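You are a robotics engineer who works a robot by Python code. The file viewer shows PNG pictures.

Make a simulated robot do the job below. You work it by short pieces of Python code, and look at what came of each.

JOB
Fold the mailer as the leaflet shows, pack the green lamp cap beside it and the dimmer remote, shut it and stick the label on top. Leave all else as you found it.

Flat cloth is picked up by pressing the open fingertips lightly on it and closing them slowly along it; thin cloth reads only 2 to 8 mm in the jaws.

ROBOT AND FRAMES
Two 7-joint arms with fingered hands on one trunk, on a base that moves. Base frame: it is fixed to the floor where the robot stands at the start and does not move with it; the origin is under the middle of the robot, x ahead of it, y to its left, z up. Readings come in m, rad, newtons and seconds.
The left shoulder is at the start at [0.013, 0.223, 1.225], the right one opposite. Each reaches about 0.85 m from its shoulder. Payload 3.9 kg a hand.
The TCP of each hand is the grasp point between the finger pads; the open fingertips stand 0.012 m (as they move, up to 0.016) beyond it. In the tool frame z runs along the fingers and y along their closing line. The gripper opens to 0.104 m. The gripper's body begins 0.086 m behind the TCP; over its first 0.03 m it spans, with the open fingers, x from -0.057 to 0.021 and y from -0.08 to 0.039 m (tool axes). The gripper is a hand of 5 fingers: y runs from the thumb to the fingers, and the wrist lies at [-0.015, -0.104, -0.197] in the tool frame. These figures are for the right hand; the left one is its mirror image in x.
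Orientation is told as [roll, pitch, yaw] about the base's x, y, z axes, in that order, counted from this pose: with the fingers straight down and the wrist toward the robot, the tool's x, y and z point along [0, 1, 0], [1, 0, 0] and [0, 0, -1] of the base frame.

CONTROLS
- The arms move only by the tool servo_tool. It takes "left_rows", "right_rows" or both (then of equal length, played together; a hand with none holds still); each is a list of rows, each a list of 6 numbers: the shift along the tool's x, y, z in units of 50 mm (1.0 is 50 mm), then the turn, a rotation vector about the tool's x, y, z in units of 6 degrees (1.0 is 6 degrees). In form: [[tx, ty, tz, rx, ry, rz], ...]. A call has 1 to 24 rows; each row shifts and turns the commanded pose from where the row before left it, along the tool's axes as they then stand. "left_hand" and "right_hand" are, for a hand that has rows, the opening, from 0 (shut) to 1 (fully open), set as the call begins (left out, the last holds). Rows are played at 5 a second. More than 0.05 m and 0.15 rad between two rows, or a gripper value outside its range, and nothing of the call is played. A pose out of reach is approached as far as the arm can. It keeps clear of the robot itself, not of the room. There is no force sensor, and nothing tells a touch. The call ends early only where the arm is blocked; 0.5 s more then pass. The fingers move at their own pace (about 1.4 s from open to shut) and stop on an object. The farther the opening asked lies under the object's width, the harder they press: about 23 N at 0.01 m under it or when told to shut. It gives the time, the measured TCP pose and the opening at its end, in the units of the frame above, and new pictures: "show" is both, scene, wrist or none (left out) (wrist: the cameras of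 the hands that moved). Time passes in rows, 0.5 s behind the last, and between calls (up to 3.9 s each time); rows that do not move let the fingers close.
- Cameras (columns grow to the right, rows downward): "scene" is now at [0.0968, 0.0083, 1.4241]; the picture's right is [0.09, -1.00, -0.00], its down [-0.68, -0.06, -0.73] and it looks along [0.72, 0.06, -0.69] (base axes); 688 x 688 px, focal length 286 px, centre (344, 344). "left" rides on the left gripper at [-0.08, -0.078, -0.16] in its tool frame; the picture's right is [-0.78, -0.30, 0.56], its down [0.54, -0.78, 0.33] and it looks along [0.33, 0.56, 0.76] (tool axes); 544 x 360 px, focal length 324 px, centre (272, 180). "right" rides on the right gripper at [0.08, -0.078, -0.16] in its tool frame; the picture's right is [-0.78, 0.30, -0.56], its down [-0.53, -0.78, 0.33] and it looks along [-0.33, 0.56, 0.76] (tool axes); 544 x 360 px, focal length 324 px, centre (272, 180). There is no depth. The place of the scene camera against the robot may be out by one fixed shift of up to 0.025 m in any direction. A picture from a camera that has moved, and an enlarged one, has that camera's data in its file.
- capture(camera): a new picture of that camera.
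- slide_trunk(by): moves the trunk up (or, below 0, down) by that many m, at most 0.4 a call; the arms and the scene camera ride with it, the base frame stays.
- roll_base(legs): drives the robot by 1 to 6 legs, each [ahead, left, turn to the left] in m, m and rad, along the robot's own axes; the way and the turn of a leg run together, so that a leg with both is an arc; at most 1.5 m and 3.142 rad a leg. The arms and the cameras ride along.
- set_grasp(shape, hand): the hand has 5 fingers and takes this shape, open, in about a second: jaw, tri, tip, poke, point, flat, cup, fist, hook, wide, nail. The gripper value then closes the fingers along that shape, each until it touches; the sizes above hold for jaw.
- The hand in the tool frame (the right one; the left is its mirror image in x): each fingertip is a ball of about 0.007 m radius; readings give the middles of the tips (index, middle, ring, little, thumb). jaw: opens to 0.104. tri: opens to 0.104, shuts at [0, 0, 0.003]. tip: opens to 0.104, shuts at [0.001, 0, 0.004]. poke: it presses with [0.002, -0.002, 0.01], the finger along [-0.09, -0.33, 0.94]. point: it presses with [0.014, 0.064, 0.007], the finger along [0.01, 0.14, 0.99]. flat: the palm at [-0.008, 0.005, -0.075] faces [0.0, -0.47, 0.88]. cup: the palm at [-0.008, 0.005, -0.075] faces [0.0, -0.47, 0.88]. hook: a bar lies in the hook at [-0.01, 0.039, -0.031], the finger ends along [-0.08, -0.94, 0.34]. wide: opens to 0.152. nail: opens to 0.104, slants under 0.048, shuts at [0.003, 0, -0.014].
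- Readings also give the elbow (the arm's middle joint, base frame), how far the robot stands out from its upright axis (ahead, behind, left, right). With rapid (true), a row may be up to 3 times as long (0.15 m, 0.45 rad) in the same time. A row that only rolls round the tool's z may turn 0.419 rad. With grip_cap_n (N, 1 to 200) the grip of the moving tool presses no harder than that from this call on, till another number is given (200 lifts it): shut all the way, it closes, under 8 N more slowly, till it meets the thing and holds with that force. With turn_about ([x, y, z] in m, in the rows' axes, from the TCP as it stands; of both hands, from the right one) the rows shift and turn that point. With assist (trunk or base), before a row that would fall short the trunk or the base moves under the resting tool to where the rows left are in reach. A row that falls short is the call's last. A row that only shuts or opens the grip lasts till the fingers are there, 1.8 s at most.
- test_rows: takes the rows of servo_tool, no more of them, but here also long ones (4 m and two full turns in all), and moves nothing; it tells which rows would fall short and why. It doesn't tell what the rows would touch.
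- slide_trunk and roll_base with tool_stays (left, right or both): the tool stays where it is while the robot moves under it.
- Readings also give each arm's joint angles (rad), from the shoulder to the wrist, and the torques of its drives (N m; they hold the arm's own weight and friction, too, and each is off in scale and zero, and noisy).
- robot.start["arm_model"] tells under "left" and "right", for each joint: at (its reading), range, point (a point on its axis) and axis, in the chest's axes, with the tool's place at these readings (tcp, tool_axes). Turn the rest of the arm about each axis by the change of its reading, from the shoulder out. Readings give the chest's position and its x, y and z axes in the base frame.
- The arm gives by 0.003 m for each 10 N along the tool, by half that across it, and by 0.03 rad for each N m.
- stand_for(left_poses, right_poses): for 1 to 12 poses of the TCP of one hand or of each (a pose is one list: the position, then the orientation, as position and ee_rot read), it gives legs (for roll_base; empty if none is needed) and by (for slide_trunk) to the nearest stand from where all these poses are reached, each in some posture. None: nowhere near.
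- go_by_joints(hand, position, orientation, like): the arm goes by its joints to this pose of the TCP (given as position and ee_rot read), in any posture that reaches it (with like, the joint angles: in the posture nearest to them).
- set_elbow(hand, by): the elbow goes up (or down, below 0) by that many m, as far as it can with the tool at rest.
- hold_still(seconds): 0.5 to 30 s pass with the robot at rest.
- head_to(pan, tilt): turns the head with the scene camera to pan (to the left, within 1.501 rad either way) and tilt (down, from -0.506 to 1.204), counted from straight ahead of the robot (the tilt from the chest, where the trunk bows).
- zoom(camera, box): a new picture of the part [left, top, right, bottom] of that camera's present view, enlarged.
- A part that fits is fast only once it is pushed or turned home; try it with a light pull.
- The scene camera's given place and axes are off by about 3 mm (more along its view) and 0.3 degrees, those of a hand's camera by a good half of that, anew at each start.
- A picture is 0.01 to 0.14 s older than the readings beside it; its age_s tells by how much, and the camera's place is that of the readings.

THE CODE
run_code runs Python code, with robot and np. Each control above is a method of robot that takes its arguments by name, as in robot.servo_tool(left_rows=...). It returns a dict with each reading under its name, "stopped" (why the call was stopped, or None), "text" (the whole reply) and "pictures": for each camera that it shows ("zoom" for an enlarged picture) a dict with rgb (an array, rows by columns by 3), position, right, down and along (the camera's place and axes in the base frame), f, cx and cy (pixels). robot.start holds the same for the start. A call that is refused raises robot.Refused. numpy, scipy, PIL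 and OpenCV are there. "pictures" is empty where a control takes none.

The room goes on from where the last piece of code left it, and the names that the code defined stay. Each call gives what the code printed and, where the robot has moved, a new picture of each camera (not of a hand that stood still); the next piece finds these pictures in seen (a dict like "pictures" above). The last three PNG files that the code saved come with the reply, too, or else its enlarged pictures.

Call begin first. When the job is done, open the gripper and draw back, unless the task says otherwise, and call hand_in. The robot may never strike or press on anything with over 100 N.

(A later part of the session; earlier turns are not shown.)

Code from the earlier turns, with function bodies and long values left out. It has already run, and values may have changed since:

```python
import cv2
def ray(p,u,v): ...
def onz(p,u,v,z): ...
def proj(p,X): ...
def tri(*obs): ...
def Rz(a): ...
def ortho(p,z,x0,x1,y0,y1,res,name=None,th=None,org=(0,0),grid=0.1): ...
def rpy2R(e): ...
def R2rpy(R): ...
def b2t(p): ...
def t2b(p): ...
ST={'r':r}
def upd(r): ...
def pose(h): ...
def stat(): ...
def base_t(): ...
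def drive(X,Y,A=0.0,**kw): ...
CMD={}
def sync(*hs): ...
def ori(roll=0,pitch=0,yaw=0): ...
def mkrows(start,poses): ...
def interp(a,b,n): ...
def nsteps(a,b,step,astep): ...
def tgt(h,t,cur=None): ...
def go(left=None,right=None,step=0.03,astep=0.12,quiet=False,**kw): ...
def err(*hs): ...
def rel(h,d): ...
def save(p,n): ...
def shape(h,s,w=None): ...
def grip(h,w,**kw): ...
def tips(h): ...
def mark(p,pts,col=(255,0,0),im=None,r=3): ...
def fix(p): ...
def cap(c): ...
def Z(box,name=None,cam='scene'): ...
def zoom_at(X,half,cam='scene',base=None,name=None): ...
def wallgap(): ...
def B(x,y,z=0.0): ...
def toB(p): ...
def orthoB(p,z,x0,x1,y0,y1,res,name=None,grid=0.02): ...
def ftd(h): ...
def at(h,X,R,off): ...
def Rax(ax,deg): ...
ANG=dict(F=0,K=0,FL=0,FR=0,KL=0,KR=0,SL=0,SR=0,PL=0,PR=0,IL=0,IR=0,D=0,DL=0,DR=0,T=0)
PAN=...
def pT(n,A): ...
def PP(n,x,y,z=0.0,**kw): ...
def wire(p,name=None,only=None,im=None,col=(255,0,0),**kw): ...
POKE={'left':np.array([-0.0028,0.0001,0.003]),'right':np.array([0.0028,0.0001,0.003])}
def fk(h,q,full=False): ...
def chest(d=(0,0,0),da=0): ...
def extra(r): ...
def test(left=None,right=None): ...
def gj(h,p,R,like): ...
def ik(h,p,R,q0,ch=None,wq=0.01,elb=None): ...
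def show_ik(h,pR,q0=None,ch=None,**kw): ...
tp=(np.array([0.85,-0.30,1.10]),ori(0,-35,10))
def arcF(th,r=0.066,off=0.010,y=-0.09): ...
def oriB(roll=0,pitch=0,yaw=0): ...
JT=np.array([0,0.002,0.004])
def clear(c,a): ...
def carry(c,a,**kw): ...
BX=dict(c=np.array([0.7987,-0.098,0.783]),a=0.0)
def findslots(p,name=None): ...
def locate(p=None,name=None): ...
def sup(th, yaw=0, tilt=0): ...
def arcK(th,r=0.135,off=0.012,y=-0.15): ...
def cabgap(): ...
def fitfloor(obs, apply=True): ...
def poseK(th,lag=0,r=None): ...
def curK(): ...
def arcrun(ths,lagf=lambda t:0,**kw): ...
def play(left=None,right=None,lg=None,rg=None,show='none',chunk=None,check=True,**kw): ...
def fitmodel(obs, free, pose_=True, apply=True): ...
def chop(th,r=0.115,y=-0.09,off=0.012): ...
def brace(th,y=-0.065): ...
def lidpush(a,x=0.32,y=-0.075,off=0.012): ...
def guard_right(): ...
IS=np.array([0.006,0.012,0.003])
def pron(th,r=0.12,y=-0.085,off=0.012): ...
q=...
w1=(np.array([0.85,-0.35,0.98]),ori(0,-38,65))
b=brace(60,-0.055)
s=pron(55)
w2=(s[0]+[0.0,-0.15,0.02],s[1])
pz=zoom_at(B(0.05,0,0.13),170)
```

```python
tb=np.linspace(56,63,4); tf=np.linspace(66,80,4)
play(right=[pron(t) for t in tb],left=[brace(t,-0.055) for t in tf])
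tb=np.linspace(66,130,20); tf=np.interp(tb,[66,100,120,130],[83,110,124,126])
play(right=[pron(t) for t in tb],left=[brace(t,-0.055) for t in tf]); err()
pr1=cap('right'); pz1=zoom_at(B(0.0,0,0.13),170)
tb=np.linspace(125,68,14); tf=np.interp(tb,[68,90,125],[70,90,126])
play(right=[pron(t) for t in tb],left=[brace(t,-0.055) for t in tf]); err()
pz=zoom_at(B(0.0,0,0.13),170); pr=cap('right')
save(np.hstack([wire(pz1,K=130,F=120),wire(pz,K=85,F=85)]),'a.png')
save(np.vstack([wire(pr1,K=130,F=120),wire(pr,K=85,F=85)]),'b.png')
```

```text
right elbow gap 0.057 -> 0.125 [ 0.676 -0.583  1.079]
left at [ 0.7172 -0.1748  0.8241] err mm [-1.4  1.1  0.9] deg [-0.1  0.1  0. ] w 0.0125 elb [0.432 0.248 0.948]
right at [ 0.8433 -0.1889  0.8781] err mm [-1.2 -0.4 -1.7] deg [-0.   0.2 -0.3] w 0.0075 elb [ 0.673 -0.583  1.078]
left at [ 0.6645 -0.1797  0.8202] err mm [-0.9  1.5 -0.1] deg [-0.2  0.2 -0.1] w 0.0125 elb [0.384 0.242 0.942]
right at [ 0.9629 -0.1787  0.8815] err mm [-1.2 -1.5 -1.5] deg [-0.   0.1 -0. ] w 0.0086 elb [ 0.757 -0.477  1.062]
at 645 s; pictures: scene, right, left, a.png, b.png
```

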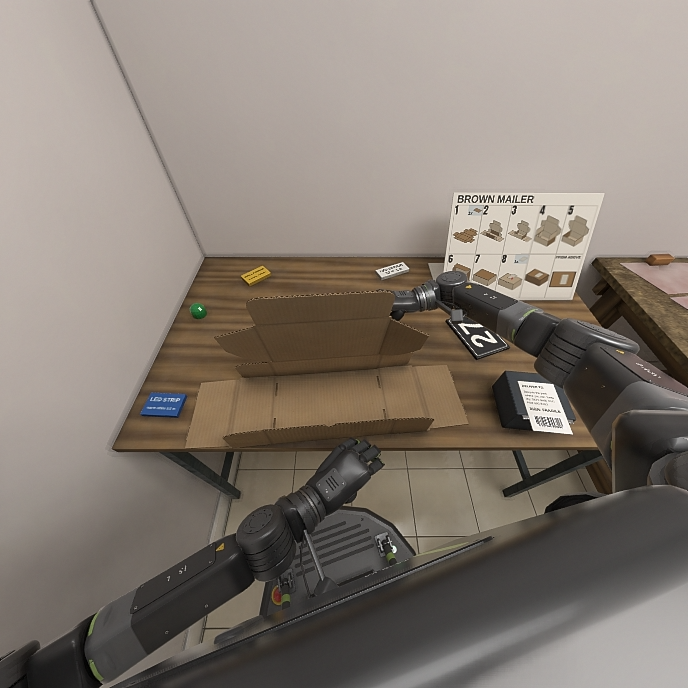

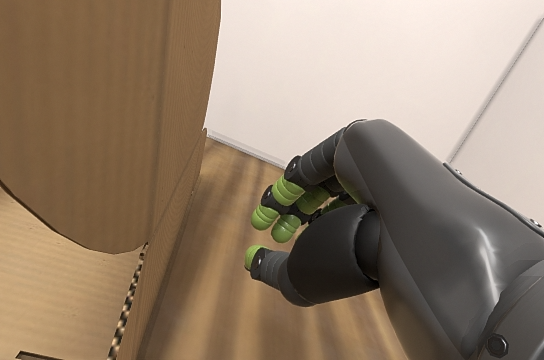

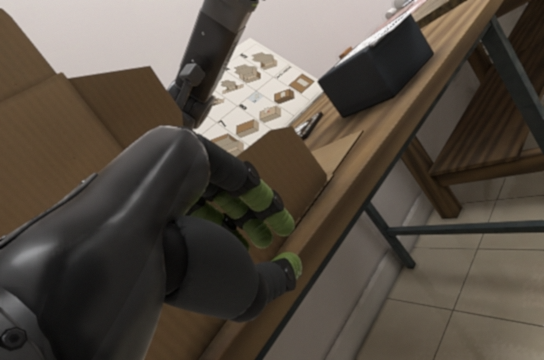

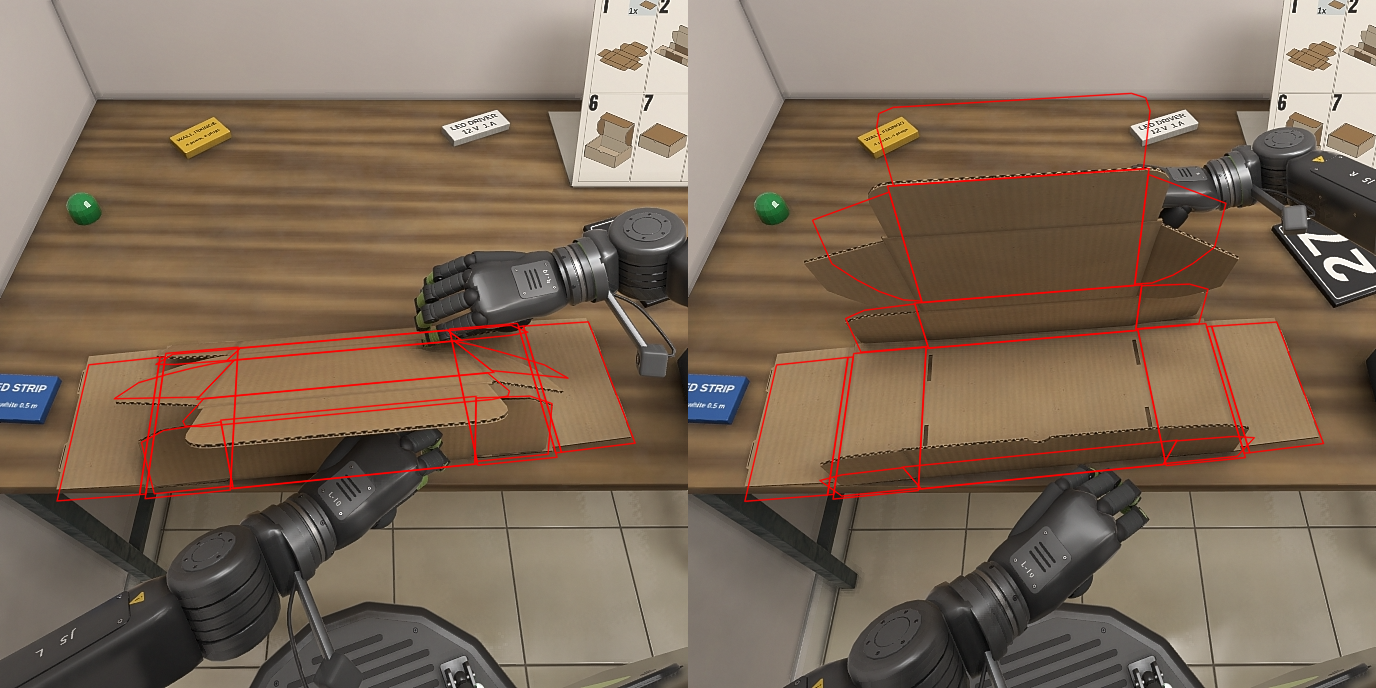

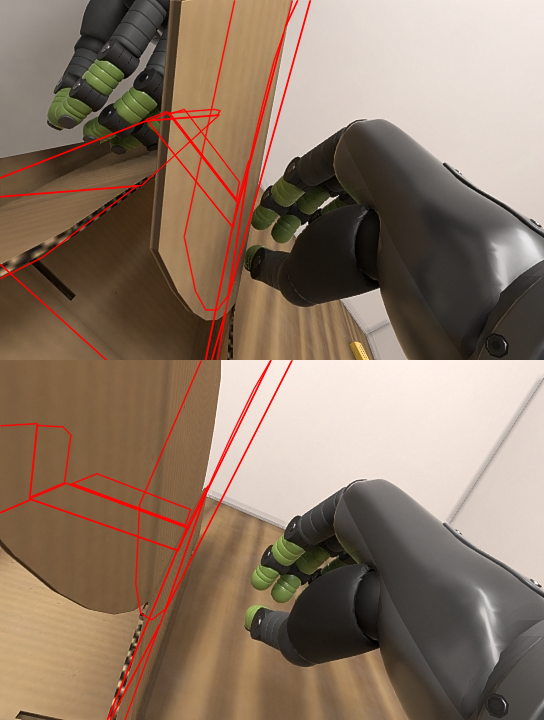

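```python
o=688; ANG.update(K=100)
fitmodel([(pz,885-o,240,'D',.345,.1235),(pz,1160-o,222,'D',.345,-.1235),(pz,804-o,263,'DL',.311,.2025),(pz,1239-o,257,'DR',.311,-.2025),(pz,848-o,320,'KL',.158,.2145),(pz,1018-o,176,'T',.426,0),
 (pz,777-o,354,'IL',.082,.317),(pz,748-o,486,'IL',-.082,.317),(pz,1277-o,318,'IR',.082,-.317),(pz,1320-o,437,'IR',-.082,-.317),(pz,930-o,368,'floor',.0463,.128),(pz,1136-o,351,'floor',.0463,-.128),(pz,1247-o,427,'FR',-.158,-.2145),(pz,821-o,464,'FL',-.158,.2145)],['K','D','T','DR','F'])
K0,D0=ANG['K'],ANG['D']
go(right=rel('right',[0.02,-0.16,0.03]))
Rq=oriB(0,-55,-25); PL_=np.array([0.02,0.016,0.002])
def lp(k): return at('left',PP('D',0.255,0.0,0.012,K=k),Rq,PL_)
go(left=rel('left',[0,0,0.11]))
go(left=lp(K0+10))
play(left=[lp(k) for k in np.arange(K0+7,81,-3)]); err('left')
pz1=zoom_at(B(0.05,0,0.13),170)
play(left=[lp(k) for k in np.arange(86,108,5)])
pz=zoom_at(B(0.05,0,0.13),170)
save(np.hstack([wire(pz1,K=82),wire(pz,K=85)]),'a.png')
```

```text
c [ 0.8182 -0.0948  0.783 ] a 0.0873 {'K': np.float64(97.9), 'D': np.float64(6.4), 'T': np.float64(-2.8), 'DR': np.float64(17.7), 'F': np.float64(87.2)} res [2.2 1.5 0.8 0.8 2.4 0.7 2.7 1.4 2.3 0.6 0.9 1.5 2.1 0.8]
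right at [ 0.9832 -0.338   0.9131] err mm [-0.9 -0.8  0.1] deg [-0.2 -0.  -0. ] w 0.0086 elb [ 0.76  -0.504  1.095]
left elbow gap 0.046 -> 0.069
left at [ 0.6614 -0.1808  0.9326] err mm [-3.9  0.5  2.3] deg [-0.1  0.2 -0.1] w 0.0125 elb [0.399 0.251 0.943]
left at [ 0.8175 -0.1056  0.9213] err mm [-0.5  2.8 -1. ] deg [-0.1  0.3 -0.5] w 0.0125 elb [0.345 0.117 0.9  ]
left at [ 0.8849 -0.1008  0.9387] err mm [-0.4  1.7  0.7] deg [-0.1  0.  -0.2] w 0.0125 elb [0.42  0.128 0.904]
at 657 s; pictures: scene, right, left, a.png
```

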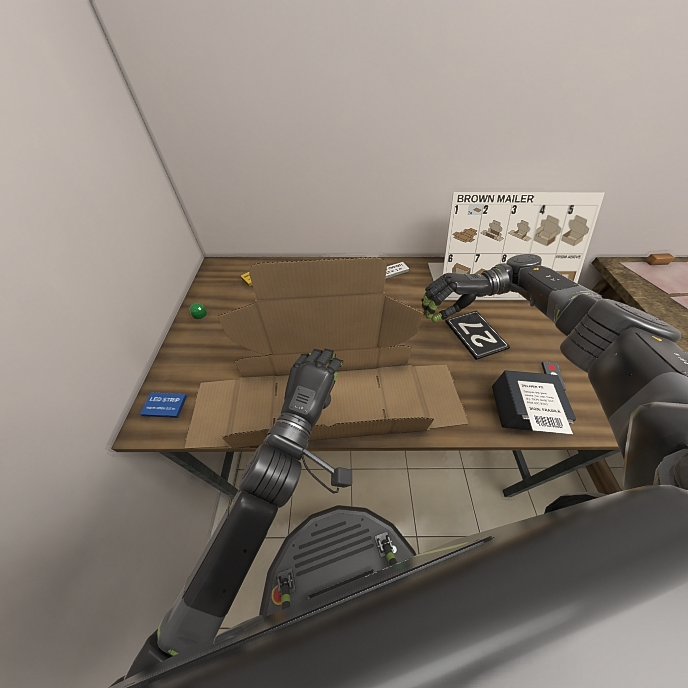

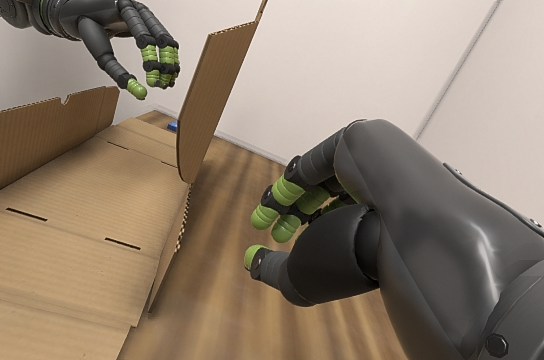

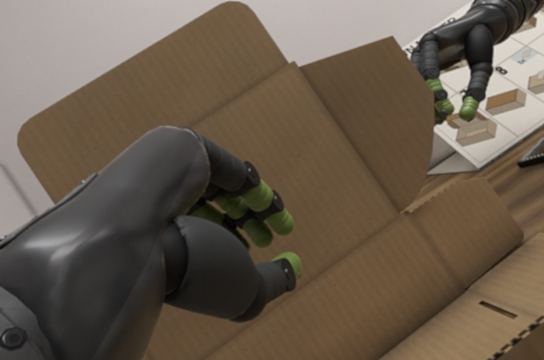

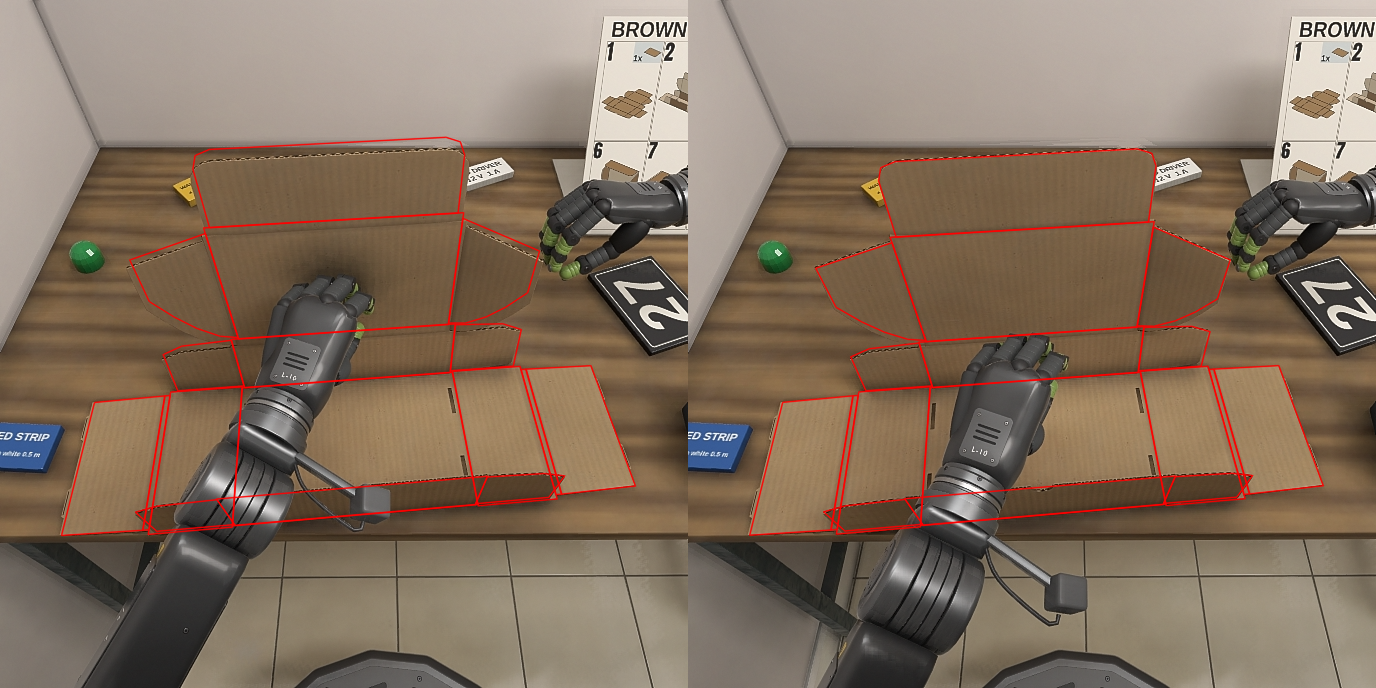

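```python
ANG.update(K=85,D=6)
go(right=(np.array([0.88,-0.40,0.98]),ori(0,-35,65)))
go(left=(B(-0.02,0.05,0.15),oriB(0,-10,-50)))
drive(0.39,-0.12,0.06,tool_stays='both'); sync(); stat()
upd(robot.head_to(pan=-0.03,tilt=0.95));
def seg(a,b,r0,r1,n=3):
    a,b=np.array(a,float),np.array(b,float); return [(a+(b-a)*k/n,r0+(r1-r0)*k/n) for k in range(n+1)]
def handmodel(h,shp,w=0.0):
    S=[]
    for x in (0.005,-0.017,-0.04): S+=seg((x,0.018,-0.082),(x*0.7-0.005,-0.05,-0.135),0.017,0.022,4)
    S+=seg((-0.015,-0.065,-0.148),(-0.015,-0.104,-0.197),0.033,0.05,2)
    S+=seg((0.0,-0.09,-0.18),(0.08,-0.078,-0.16),0.01,0.01,4)+[(np.array([0.085,-0.082,-0.166]),0.024)]
    if shp=='jaw':
        y=0.007+0.052*w
        for x,z,x0 in ((0.006,0.004,0.010),(-0.011,0.004,-0.010),(-0.027,0.0,-0.030),(-0.042,-0.012-0.007*w,-0.049)):
            pip=(0.5*(x+x0),0.031+0.030*w,z-0.036-0.004*w)
            S+=seg((x,y,z),pip,0.007,0.0095,3)+seg(pip,(x0,0.026,-0.08),0.0095,0.011,3)
        ip=(0.0,-0.022-0.035*w,-0.024-0.002*w); mc=(0.0,-0.034-0.010*w,-0.062)
        S+=seg((0,-y-0.001,0.003),ip,0.0075,0.011,2)+seg(ip,mc,0.011,0.014,3)+seg(mc,(0,-0.03,-0.10),0.015,0.018,2)
    if shp in('poke','point'):
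        if shp=='poke':
            S+=seg((0.003,0,0.003),(0.006,0.016,-0.04),0.007,0.009,3)+seg((0.006,0.016,-0.04),(0.01,0.025,-0.08),0.009,0.011,3)
            S+=seg((0.013,0,-0.039),(0.012,-0.028,-0.045),0.008,0.011,2)+seg((0.012,-0.028,-0.045),(0.005,-0.036,-0.08),0.011,0.016,2)
        else:
            S+=seg((0.0136,0.064,0),(0.012,0.055,-0.042),0.007,0.009,3)+seg((0.012,0.055,-0.042),(0.01,0.026,-0.08),0.009,0.011,3)
            S+=seg((0.019,0.033,-0.027),(0.015,0.005,-0.04),0.008,0.011,2)+seg((0.015,0.005,-0.04),(0.005,-0.03,-0.08),0.011,0.016,3)
        for t,pp in (((-0.009,-0.004,-0.045),(-0.01,0.028,-0.032)),((-0.025,-0.007,-0.051),(-0.03,0.025,-0.036)),((-0.038,-0.008,-0.056),(-0.048,0.02,-0.046))):
            S+=seg(t,pp,0.008,0.0095,2)+seg(pp,(pp[0],0.026,-0.08),0.0095,0.011,2)
    P=np.array([s[0] for s in S]); r=np.array([s[1] for s in S])
    if h=='left': P=P*np.array([-1,1,1])
    return P,r
def pdist(n,pts,A):
    R,t=pT(n,A); L=(np.array([toB(p) for p in pts])-t)@R
    poly=np.array(PAN[n][3],np.float32)*1000
    d2=np.array([max(0,-cv2.pointPolygonTest(poly,(float(x*1000),float(y*1000)),True))/1000 for x,y,_ in L])
    return np.hypot(d2,np.maximum(0,np.abs(L[:,2]+0.0015)-0.0015))
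def clearance(h,pR,shp,w=0.0,skip=(),lim=0.012,**kw):
    P,r=handmodel(h,shp,w); W=pR[0]+P@pR[1].T; A=dict(ANG,**kw); out={}
    for n in PAN:
        if n in skip: continue
        d=pdist(n,W,A)-r; i=d.argmin()
        if d[i]<lim: out[n]=(round(float(d[i])*1000),tuple((P[i]*1000).round().astype(int).tolist()))
    d=W[:,2]-r-0.780; m=W[:,0]>0.705
    if m.any() and d[m].min()<lim: out['table']=round(float(d[m].min())*1000)
    d=0.386-W[:,1]-r
    if d.min()<0.03: out['wall']=round(float(d.min())*1000)
    dd=np.linalg.norm(np.maximum(0,np.maximum(np.array([0.745,-0.615,0.78])-W,W-np.array([0.895,-0.48,0.865]))),axis=1)-r
    if dd.min()<0.02: out['dispenser']=round(float(dd.min())*1000)
    return out
def earpose(n,phi,h,r=0.062,z=0.05,off=0.0105,yaw=None,pit=-40):
    sx=1 if n[0]=='K' else -1; sy=1 if n[1]=='L' else -1
    X=PP(n,sx*(0.0875+z),sy*(0.132+r),-off,**{n:phi})
    if yaw is None: yaw=np.interp(phi,[0,60,145],[88,80,50]) if n[0]=='K' else np.interp(phi,[0,90,145],[55,85,100])
    return at(h,X,oriB(0,pit,-sy*yaw),POKE[h])
for n in ('KR','FR'):
    for phi in (-12,0,30,60,90,120,145): print(n,phi,clearance('right',earpose(n,phi,'right'),'poke',**{n:max(phi,0)}))
```

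```text
right at [ 0.8788 -0.4009  0.977 ] err mm [-1.2 -0.9 -3. ] deg [-0.1  0.2 -0.1] w 0.0086 elb [ 0.592 -0.655  1.281]
left elbow gap 0.046 -> 0.066
left elbow gap 0.048 -> 0.073
left at [ 0.796  -0.046   0.9313] err mm [ 2.1  0.7 -1.7] deg [-0.2  0.2  0.1] w 0.0125 elb [0.511 0.25  0.979]
left p [ 0.7938 -0.0424  0.9326] rpy [ -0.1 -10.  -44.5] w 0.0125 jaw elb [0.526 0.276 0.98 ] q [0.513, 0.548, -0.702, 2.121, 0.73, -1.227, 0.133]
right p [ 0.8829 -0.3958  0.9768] rpy [ -0.1 -34.8  65.1] w 0.0086 jaw elb [ 0.519 -0.639  1.138] q [0.646, 1.244, -0.831, 1.52, -0.525, 0.855, 1.611]
base [ 0.3887 -0.118 ] 0.076 chest [ 0.3615 -0.1212  1.2275] t 669.0 out [0.527, 0.341, 0.458, 0.595] trunk [-0.341, 0.051]
KR -12 {'KR': (4, (13, 0, -39))}
KR 0 {'KR': (-5, (5, 11, -26))}
KR 30 {'KR': (0, (4, 5, -11)), 'dispenser': 11}
KR 60 {'KR': (0, (3, 0, 3)), 'dispenser': 9}
KR 90 {'KR': (1, (3, 0, 3)), 'DR': (1, (-48, 26, -80))}
KR 120 {'KR': (1, (3, 0, 3)), 'DR': (8, (-48, 20, -46))}
KR 145 {'D': (11, (-48, 20, -46)), 'KR': (1, (3, 0, 3)), 'DR': (5, (-48, 20, -46))}
FR -12 {'FR': (7, (-10, 28, -32))}
FR 0 {'FR': (1, (3, 0, 3))}
FR 30 {'FR': (1, (3, 0, 3)), 'dispenser': 14}
FR 60 {'FR': (1, (3, 0, 3)), 'dispenser': 7}
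FR 90 {'FR': (1, (3, 0, 3)), 'dispenser': 16}
FR 120 {'FR': (0, (3, 0, 3))}
FR 145 {'FR': (0, (3, 0, 3))}
at 670 s; pictures: scene, right, left
```

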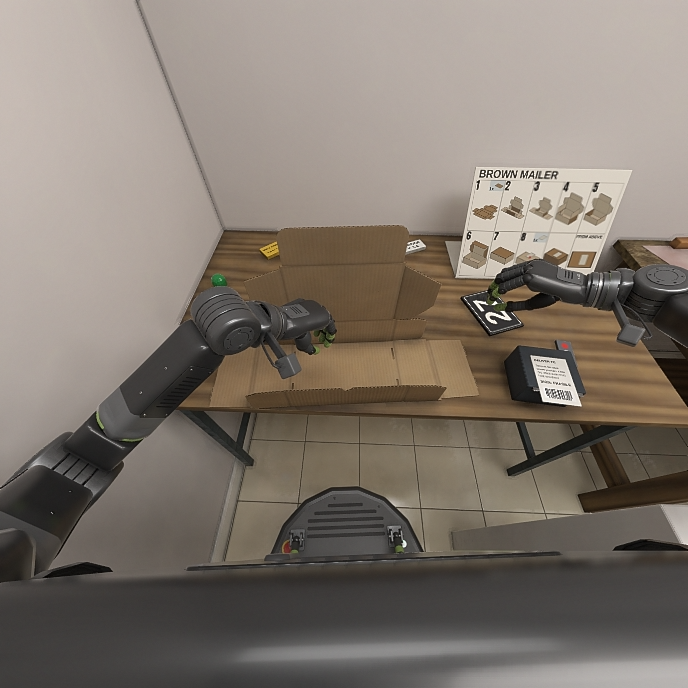

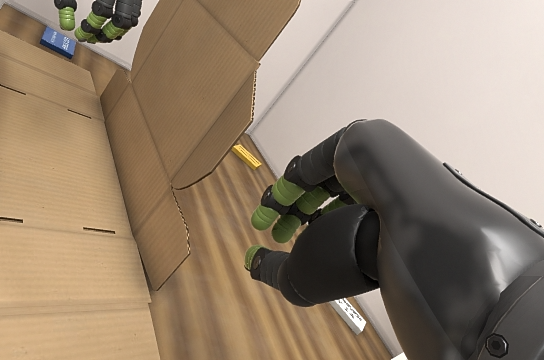

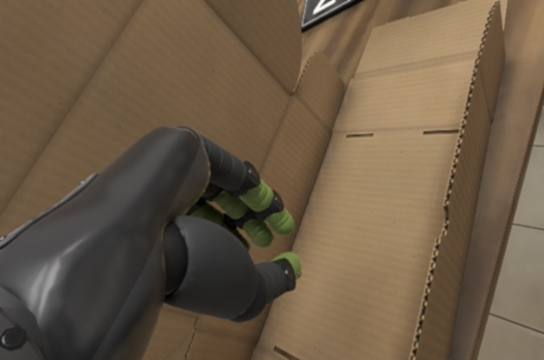

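```python
pz=zoom_at(B(0.0,0,0.05),150); locate(pz)
def earpose(n,phi,h,r=0.062,z=0.045,off=0.0105,yaw=None,pit=None):
    sx=1 if n[0]=='K' else -1; sy=1 if n[1]=='L' else -1
    X=PP(n,sx*(0.0875+z),sy*(0.132+r),-off,**{n:phi})
    if yaw is None: yaw=np.interp(phi,[0,40,90,145],[90,85,55,40]) if n[0]=='K' else np.interp(phi,[0,90,145],[55,80,100])
    if pit is None: pit=np.interp(phi,[0,60,145],[-32,-30,-35]) if n[0]=='K' else -28
    return at(h,X,oriB(0,pit,-sy*yaw),POKE[h])
for n in ('KR','FR'):
    for phi in (-12,0,30,60,90,120,145): print(n,phi,clearance('right',earpose(n,phi,'right'),'poke',**{n:max(phi,0)}))
Rl=oriB(0,0,-50); hp=at('left',B(-0.005,0.03,0.0),Rl,JT); print(clearance('left',hp,'jaw',0.9,lim=0.02))
go(left=(hp[0]+[0,0,0.12],hp[1]),lg=0.9)
go(left=(hp[0]+[0,0,0.02],hp[1]),step=0.02)
go(left=(hp[0]+[0,0,-0.002],hp[1]),step=0.006)
shape('right','poke')
s=earpose('FR',-18,'right'); q=show_ik('right',s)
print(test(right=interp(CMD['right'],(s[0]+[0,0,0.09],s[1]),6)+[s]+[earpose('FR',t,'right') for t in range(0,146,12)]))
```

```text
slots [[0.049, -0.1262, 0.036]]
KR -12 {'KR': (2, (13, 0, -39))}
KR 0 {'KR': (-6, (5, 11, -26))}
KR 30 {'KR': (-3, (5, 11, -26))}
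KR 60 {'KR': (0, (5, 11, -26)), 'DR': (6, (-30, 26, -80))}
KR 90 {'KR': (0, (3, 0, 3)), 'DR': (6, (-48, 26, -80))}
KR 120 {'KR': (1, (3, 0, 3))}
KR 145 {'KR': (1, (3, 0, 3)), 'DR': (10, (-48, 20, -46))}
FR -12 {'FR': (-3, (-10, 28, -32))}
FR 0 {'FR': (0, (-10, 28, -32))}
FR 30 {'FR': (1, (3, 0, 3))}
FR 60 {'FR': (1, (3, 0, 3))}
FR 90 {'FR': (1, (3, 0, 3))}
FR 120 {'FR': (0, (3, 0, 3))}
FR 145 {'FR': (0, (3, 0, 3))}
{'floor': (-7, (-6, 54, 4)), 'K': (17, (46, 58, -58)), 'table': -4}
left at [ 0.8099 -0.0641  0.9052] err mm [ 0.8 -0.2 -1.8] deg [-0.2  0.4  0.2] w 0.0928 elb [0.567 0.24  0.988]
left at [ 0.8073 -0.0653  0.8051] err mm [-1.8 -1.4 -1.9] deg [-0.3  0.3  0.3] w 0.0928 elb [0.529 0.236 0.963]
left at [ 0.8088 -0.0655  0.7928] err mm [-0.3 -1.6  7.8] deg [-0.8 -0.9  0.4] w 0.0914 elb [0.528 0.233 0.958]
right q [-0.03  1.23 -0.75  2.01 -0.55  0.21  1.3 ] err 0.0 0.0 elbow [ 0.449 -0.644  1.106] wrist [ 0.638 -0.462  0.954]
{}
at 676 s; pictures: scene, right, left, 960_zoom.png
```

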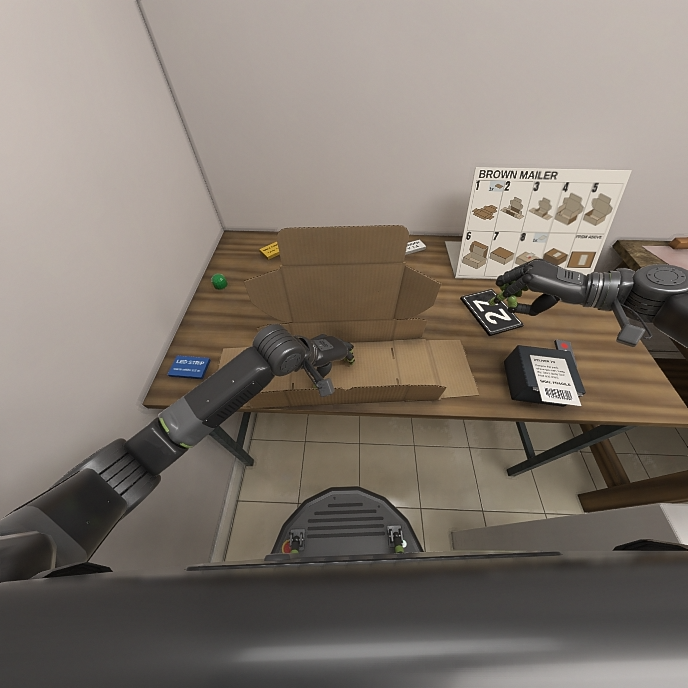

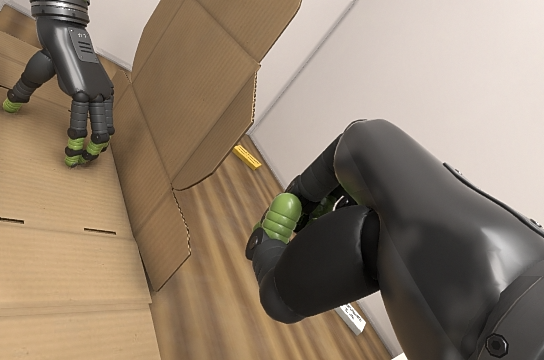

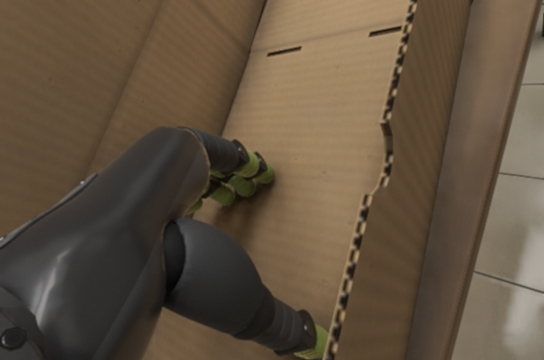

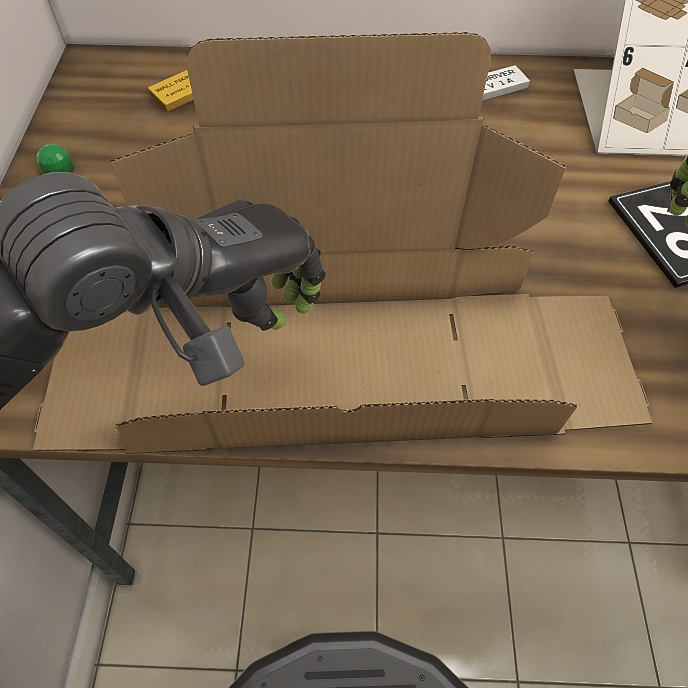

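```python
print(ftd('right'))
BX['c']=B(0.002,0.001)
s=earpose('FR',-20,'right')
go(right=(s[0]+[0,0,0.09],s[1])); go(right=s,step=0.02)
play(right=[earpose('FR',t,'right') for t in np.arange(-12,146,7.85)]); err('right')
pz1=zoom_at(B(-0.02,-0.1,0.04),80)
play(right=[earpose('FR',t,'right') for t in np.arange(135,64,-10)])
go(right=rel('right',[0,-0.02,0.08]))
pz=zoom_at(B(-0.02,-0.1,0.04),80)
save(np.hstack([wire(pz1,FR=145),wire(pz,FR=90)]),'a.png')
```

```text
[[ 0.002   0.0048  0.0041]
 [-0.0083 -0.0028 -0.0431]
 [-0.0252 -0.0066 -0.0523]
 [-0.0386 -0.0085 -0.0563]
 [ 0.0111  0.0004 -0.0365]]
right at [ 0.7167 -0.2925  0.9206] err mm [-1.1  0.3  1.6] deg [ 0.2 -0.2 -0.1] w 0.0 elb [ 0.462 -0.662  1.186]
right at [ 0.7157 -0.2938  0.8301] err mm [-2.  -1.   1.1] deg [ 0.3 -0.1 -0.1] w 0.0 elb [ 0.455 -0.644  1.11 ]
right elbow gap 0.069 -> 0.138 [ 0.591 -0.609  1.149]
right at [ 0.7849 -0.1847  0.832 ] err mm [-0.4  0.5 -0.7] deg [0.2 0.3 0.2] w 0.0 elb [ 0.682 -0.524  1.151]
right at [ 0.7964 -0.285   0.9114] err mm [-2.8  1.  -1.7] deg [ 0.  -0.   0.1] w 0.0 elb [ 0.576 -0.625  1.204]
at 693 s; pictures: scene, right, a.png
```

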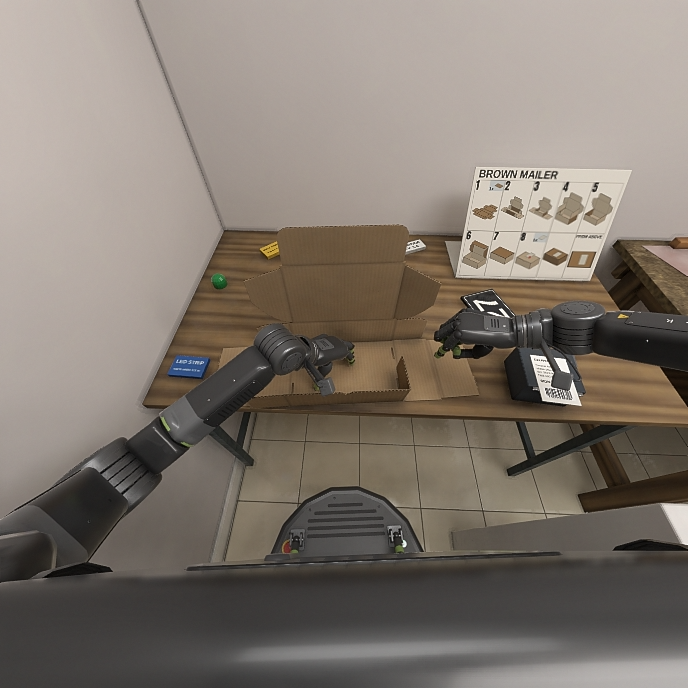

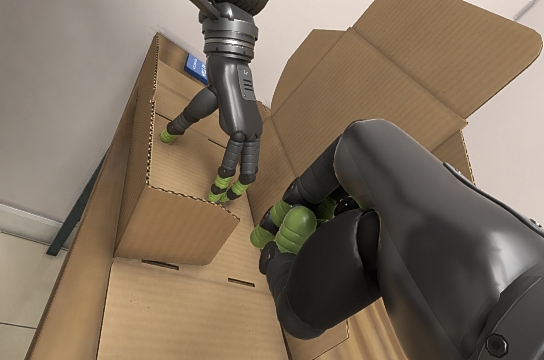

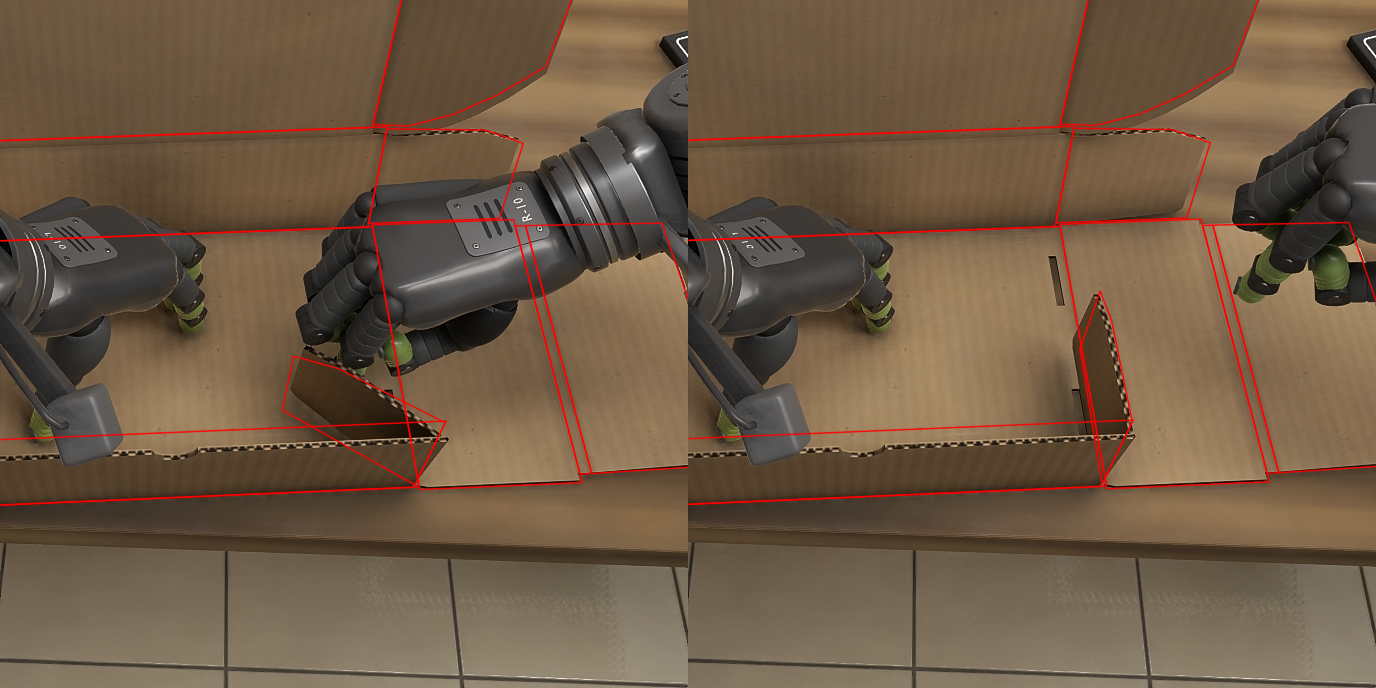

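```python
ANG.update(FR=92,F=83)
def pathcheck(h,poses,shp,w=0.0,**kw):
    worst={}
    for pR in poses:
        for k,v in clearance(h,pR,shp,w,**kw).items():
            d=v[0] if isinstance(v,tuple) else v
            if k not in worst or d<worst[k]: worst[k]=d
    return worst
def via(h,*ws,step=0.03,astep=0.12,start=None):
    P=[];cur=start or CMD[h]
    for w in ws:
        w=tgt(h,w,cur); P+=interp(cur,w,nsteps(cur,w,step,astep)); cur=w
    return P
s=earpose('KR',-24,'right')
P=via('right',(B(0.03,-0.26,0.11),s[1]),(B(0.13,-0.26,0.09),s[1]),s,step=0.02)
print(pathcheck('right',P,'poke'),test(right=P+[earpose('KR',t,'right') for t in np.arange(-12,146,12)]))
```

```text
{'KR': 11} {'right hand would fall short': 'row 8, 9, 10, 11, 12, 13, 14 (row 8: the arm is stretched; short by 0.016 m and 0.0 rad; another posture of the arm reaches the last pose; with assist the robot looks for a place from which the rows are in reach)'}
at 693 s; pictures: scene
```

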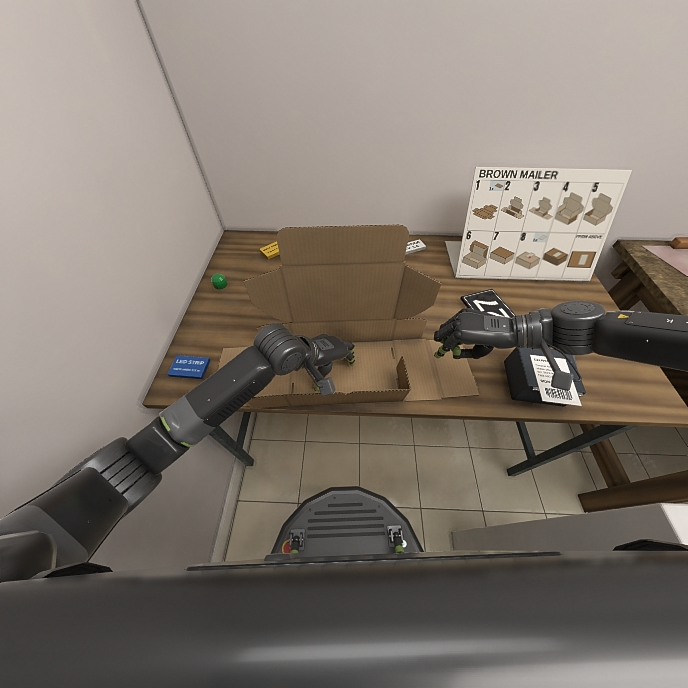

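```python
cl=CMD['left']
drive(0.45,-0.125,0.06,tool_stays='both'); err(); print(wallgap(),cabgap()); sync('right')
pl_=pose('left'); CMD['left']=(np.array([pl_[0][0],pl_[0][1],cl[0][2]]),cl[1])
P=via('right',(B(0.03,-0.26,0.11),s[1]),(B(0.13,-0.26,0.09),s[1]),s,step=0.02)
play(right=P)
i0=cap('right')['rgb']
play(right=[earpose('KR',t,'right') for t in np.arange(-16,146,8)]); err()
pz1=zoom_at(B(0.02,-0.1,0.04),80)
play(right=[earpose('KR',t,'right') for t in np.arange(135,64,-10)])
go(right=rel('right',[-0.04,-0.04,0.06]))
pz=zoom_at(B(0.02,-0.1,0.04),80)
save(np.hstack([wire(pz1,KR=145),wire(pz,KR=90)]),'a.png')
```

```text
left at [ 0.8103 -0.0657  0.7926] err mm [ 1.2 -1.8  7.6] deg [-0.6 -0.8  0.2] w 0.0948 elb [0.55  0.249 0.952]
right at [ 0.7969 -0.2849  0.9111] err mm [-2.4  1.1 -2. ] deg [ 0.1 -0.2 -0.1] w 0.0 elb [ 0.596 -0.649  1.201]
0.07128369186226391 0.18973324968747846
right elbow gap 0.016 -> 0.105 [ 0.635 -0.599  1.089]
left at [ 0.8091 -0.0658  0.7936] err mm [-1.2 -0.1  8.6] deg [-0.9 -1.4  0.3] w 0.0961 elb [0.546 0.251 0.953]
right at [ 0.8746 -0.184   0.8349] err mm [-0.3 -3.6  0.8] deg [-0.2  0.2  0.7] w 0.0 elb [ 0.653 -0.584  1.083]
NOTE {'right hand out of reach, approached as far as the arm can': 'row 2 (row 2: joint 3, 7 at its end (1 is at the shoulder); short by 0.012 m and 0.105 rad)'}
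Traceback (most recent call last):
  File "code97", line 10, in <module>
    play(right=[earpose('KR',t,'right') for t in np.arange(135,64,-10)])
    ~~~~^^^^^^^^^^^^^^^^^^^^^^^^^^^^^^^^^^^^^^^^^^^^^^^^^^^^^^^^^^^^^^^^
  File "code75", line 41, in play
    sync(*P.keys()); raise RuntimeError('fell short')
                     ^^^^^^^^^^^^^^^^^^^^^^^^^^^^^^^^
RuntimeError: fell short
at 712 s; pictures: scene, right, 1006_zoom.png
```

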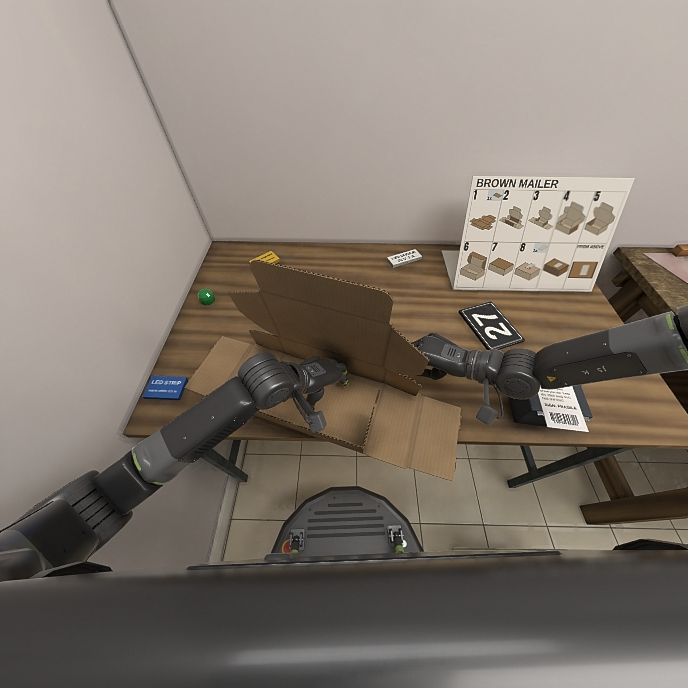

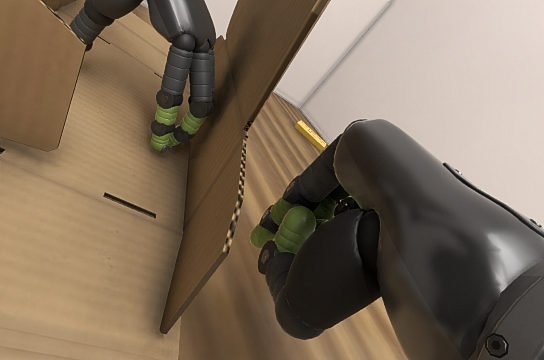

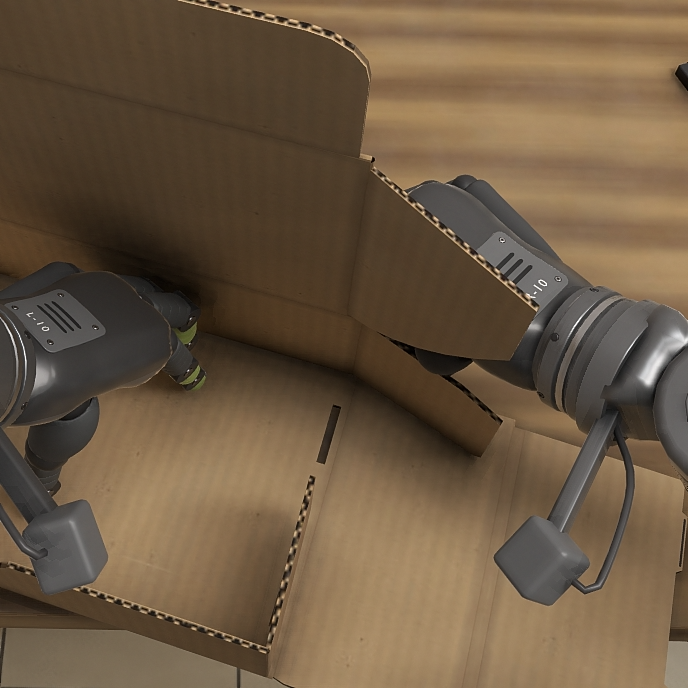

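```python
stat(); print(tips('right'))
pz=zoom_at((0.82,-0.08,0.83),190,name='a.png')
save(np.vstack([i0,cap('left')['rgb']]),'b.png')
```

```text
left p [ 0.8108 -0.0654  0.7936] rpy [  0.3  -1.3 -45. ] w 0.0942 jaw elb [0.547 0.251 0.951] q [0.332, 0.508, -0.867, 1.963, 0.497, -1.091, 0.127]
right p [ 0.8647 -0.2445  0.8362] rpy [ -0.3 -31.5  62.9] w 0.0 poke elb [ 0.712 -0.57   1.2  ] q [1.548, 0.845, -2.546, 1.798, -1.738, -0.583, 3.007]
base [ 0.451 -0.125] 0.059 chest [ 0.4235 -0.1271  1.2253] t 712.0 out [0.455, 0.342, 0.444, 0.542] trunk [-0.34, 0.051]
[[ 0.8634 -0.2415  0.8339]
 [ 0.8605 -0.2723  0.8742]
 [ 0.8708 -0.2865  0.8791]
 [ 0.8796 -0.2958  0.8836]
 [ 0.8482 -0.2629  0.87  ]]
at 712 s; pictures: a.png, b.png
```

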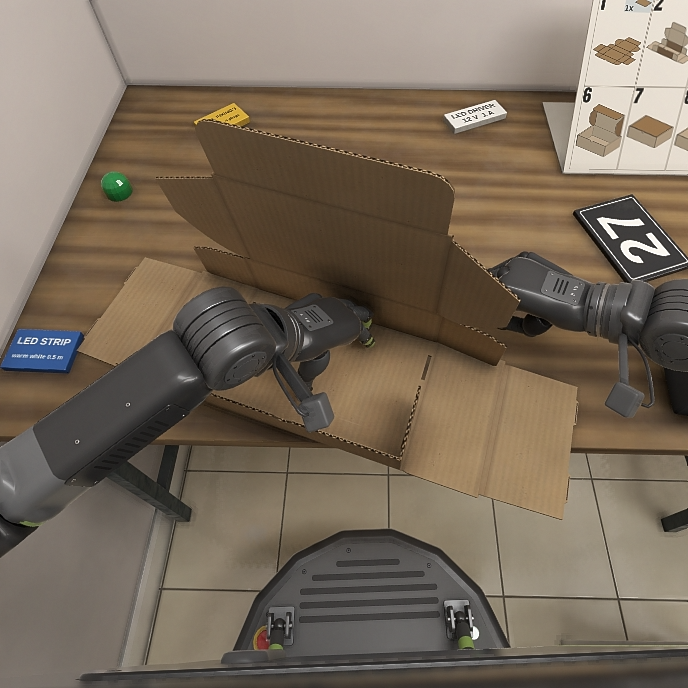

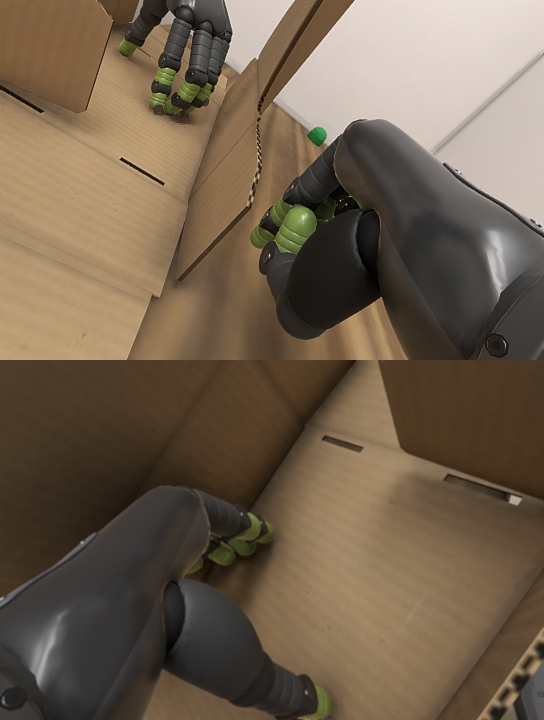

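```python
print(ST['r']['left_joint torques'])
sync('right')
go(right=rel('right',[0.02,-0.09,0.03]),check=False)
go(right=rel('right',[0.0,-0.06,0.16]),check=False)
stat()
tp=(np.array([0.90,-0.45,1.10]),ori(0,-30,30))
q=show_ik('right',tp,[0.6,1.0,-0.7,2.0,0.8,-1.0,0.4])
```

```text
[6.52, 2.25, 1.77, 4.86, -0.15, 0.59, 0.02]
NOTE {'right hand out of reach, approached as far as the arm can': 'row 1 (row 1: joint 3, 7 at its end (1 is at the shoulder); short by 0.014 m and 0.017 rad)'}
Traceback (most recent call last):
  File "code99", line 4, in <module>
    go(right=rel('right',[0.02,-0.09,0.03]),check=False)
    ~~^^^^^^^^^^^^^^^^^^^^^^^^^^^^^^^^^^^^^^^^^^^^^^^^^^
  File "code11", line 41, in go
    r=play(**{h:interp(CMD[h],T[h],n) for h in T},**kw)
  File "code75", line 41, in play
    sync(*P.keys()); raise RuntimeError('fell short')
                     ^^^^^^^^^^^^^^^^^^^^^^^^^^^^^^^^
RuntimeError: fell short
at 713 s; pictures: scene, right
```

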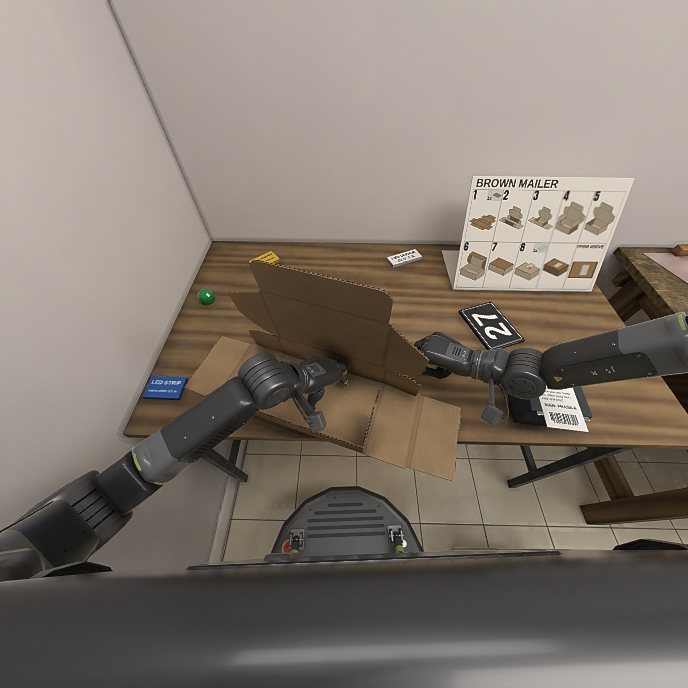

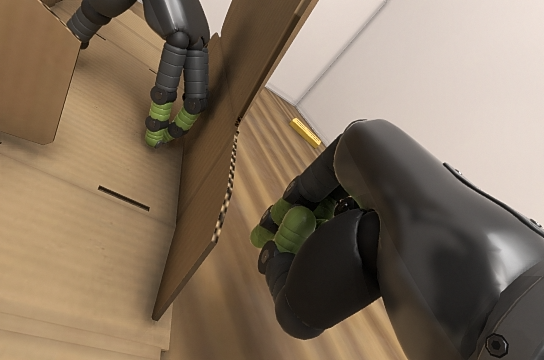

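```python
upd(robot.set_elbow(hand='right',by=-0.10)); stat(); print(cabgap())
sync('right')
print(test(right=via('right',rel('right',[0.02,-0.08,0.04]),rel('right',[0.02,-0.14,0.16]))))
```

```text
left p [ 0.8112 -0.0657  0.7932] rpy [  0.2  -1.2 -44.9] w 0.0961 jaw elb [0.547 0.251 0.951] q [0.332, 0.508, -0.867, 1.963, 0.497, -1.093, 0.129]
right p [ 0.8659 -0.2515  0.8398] rpy [ -1.1 -31.2  62.8] w 0.0 poke elb [ 0.707 -0.578  1.208] q [1.567, 0.871, -2.557, 1.812, -1.747, -0.576, 3.004]
base [ 0.451 -0.125] 0.059 chest [ 0.4236 -0.1273  1.2254] t 713.4 out [0.455, 0.342, 0.444, 0.548] trunk [-0.34, 0.051]
0.24299852454609866
{'right hand would fall short': 'row 1, 2, 3, 4, 5, 6, 7, 8, 9 (row 1: joint 3, 7 at its end (1 is at the shoulder); short by 0.013 m and 0.017 rad; another posture of the arm reaches the last pose; with assist the robot looks for a place from which the rows are in reach)'}
at 713 s; pictures: scene
```

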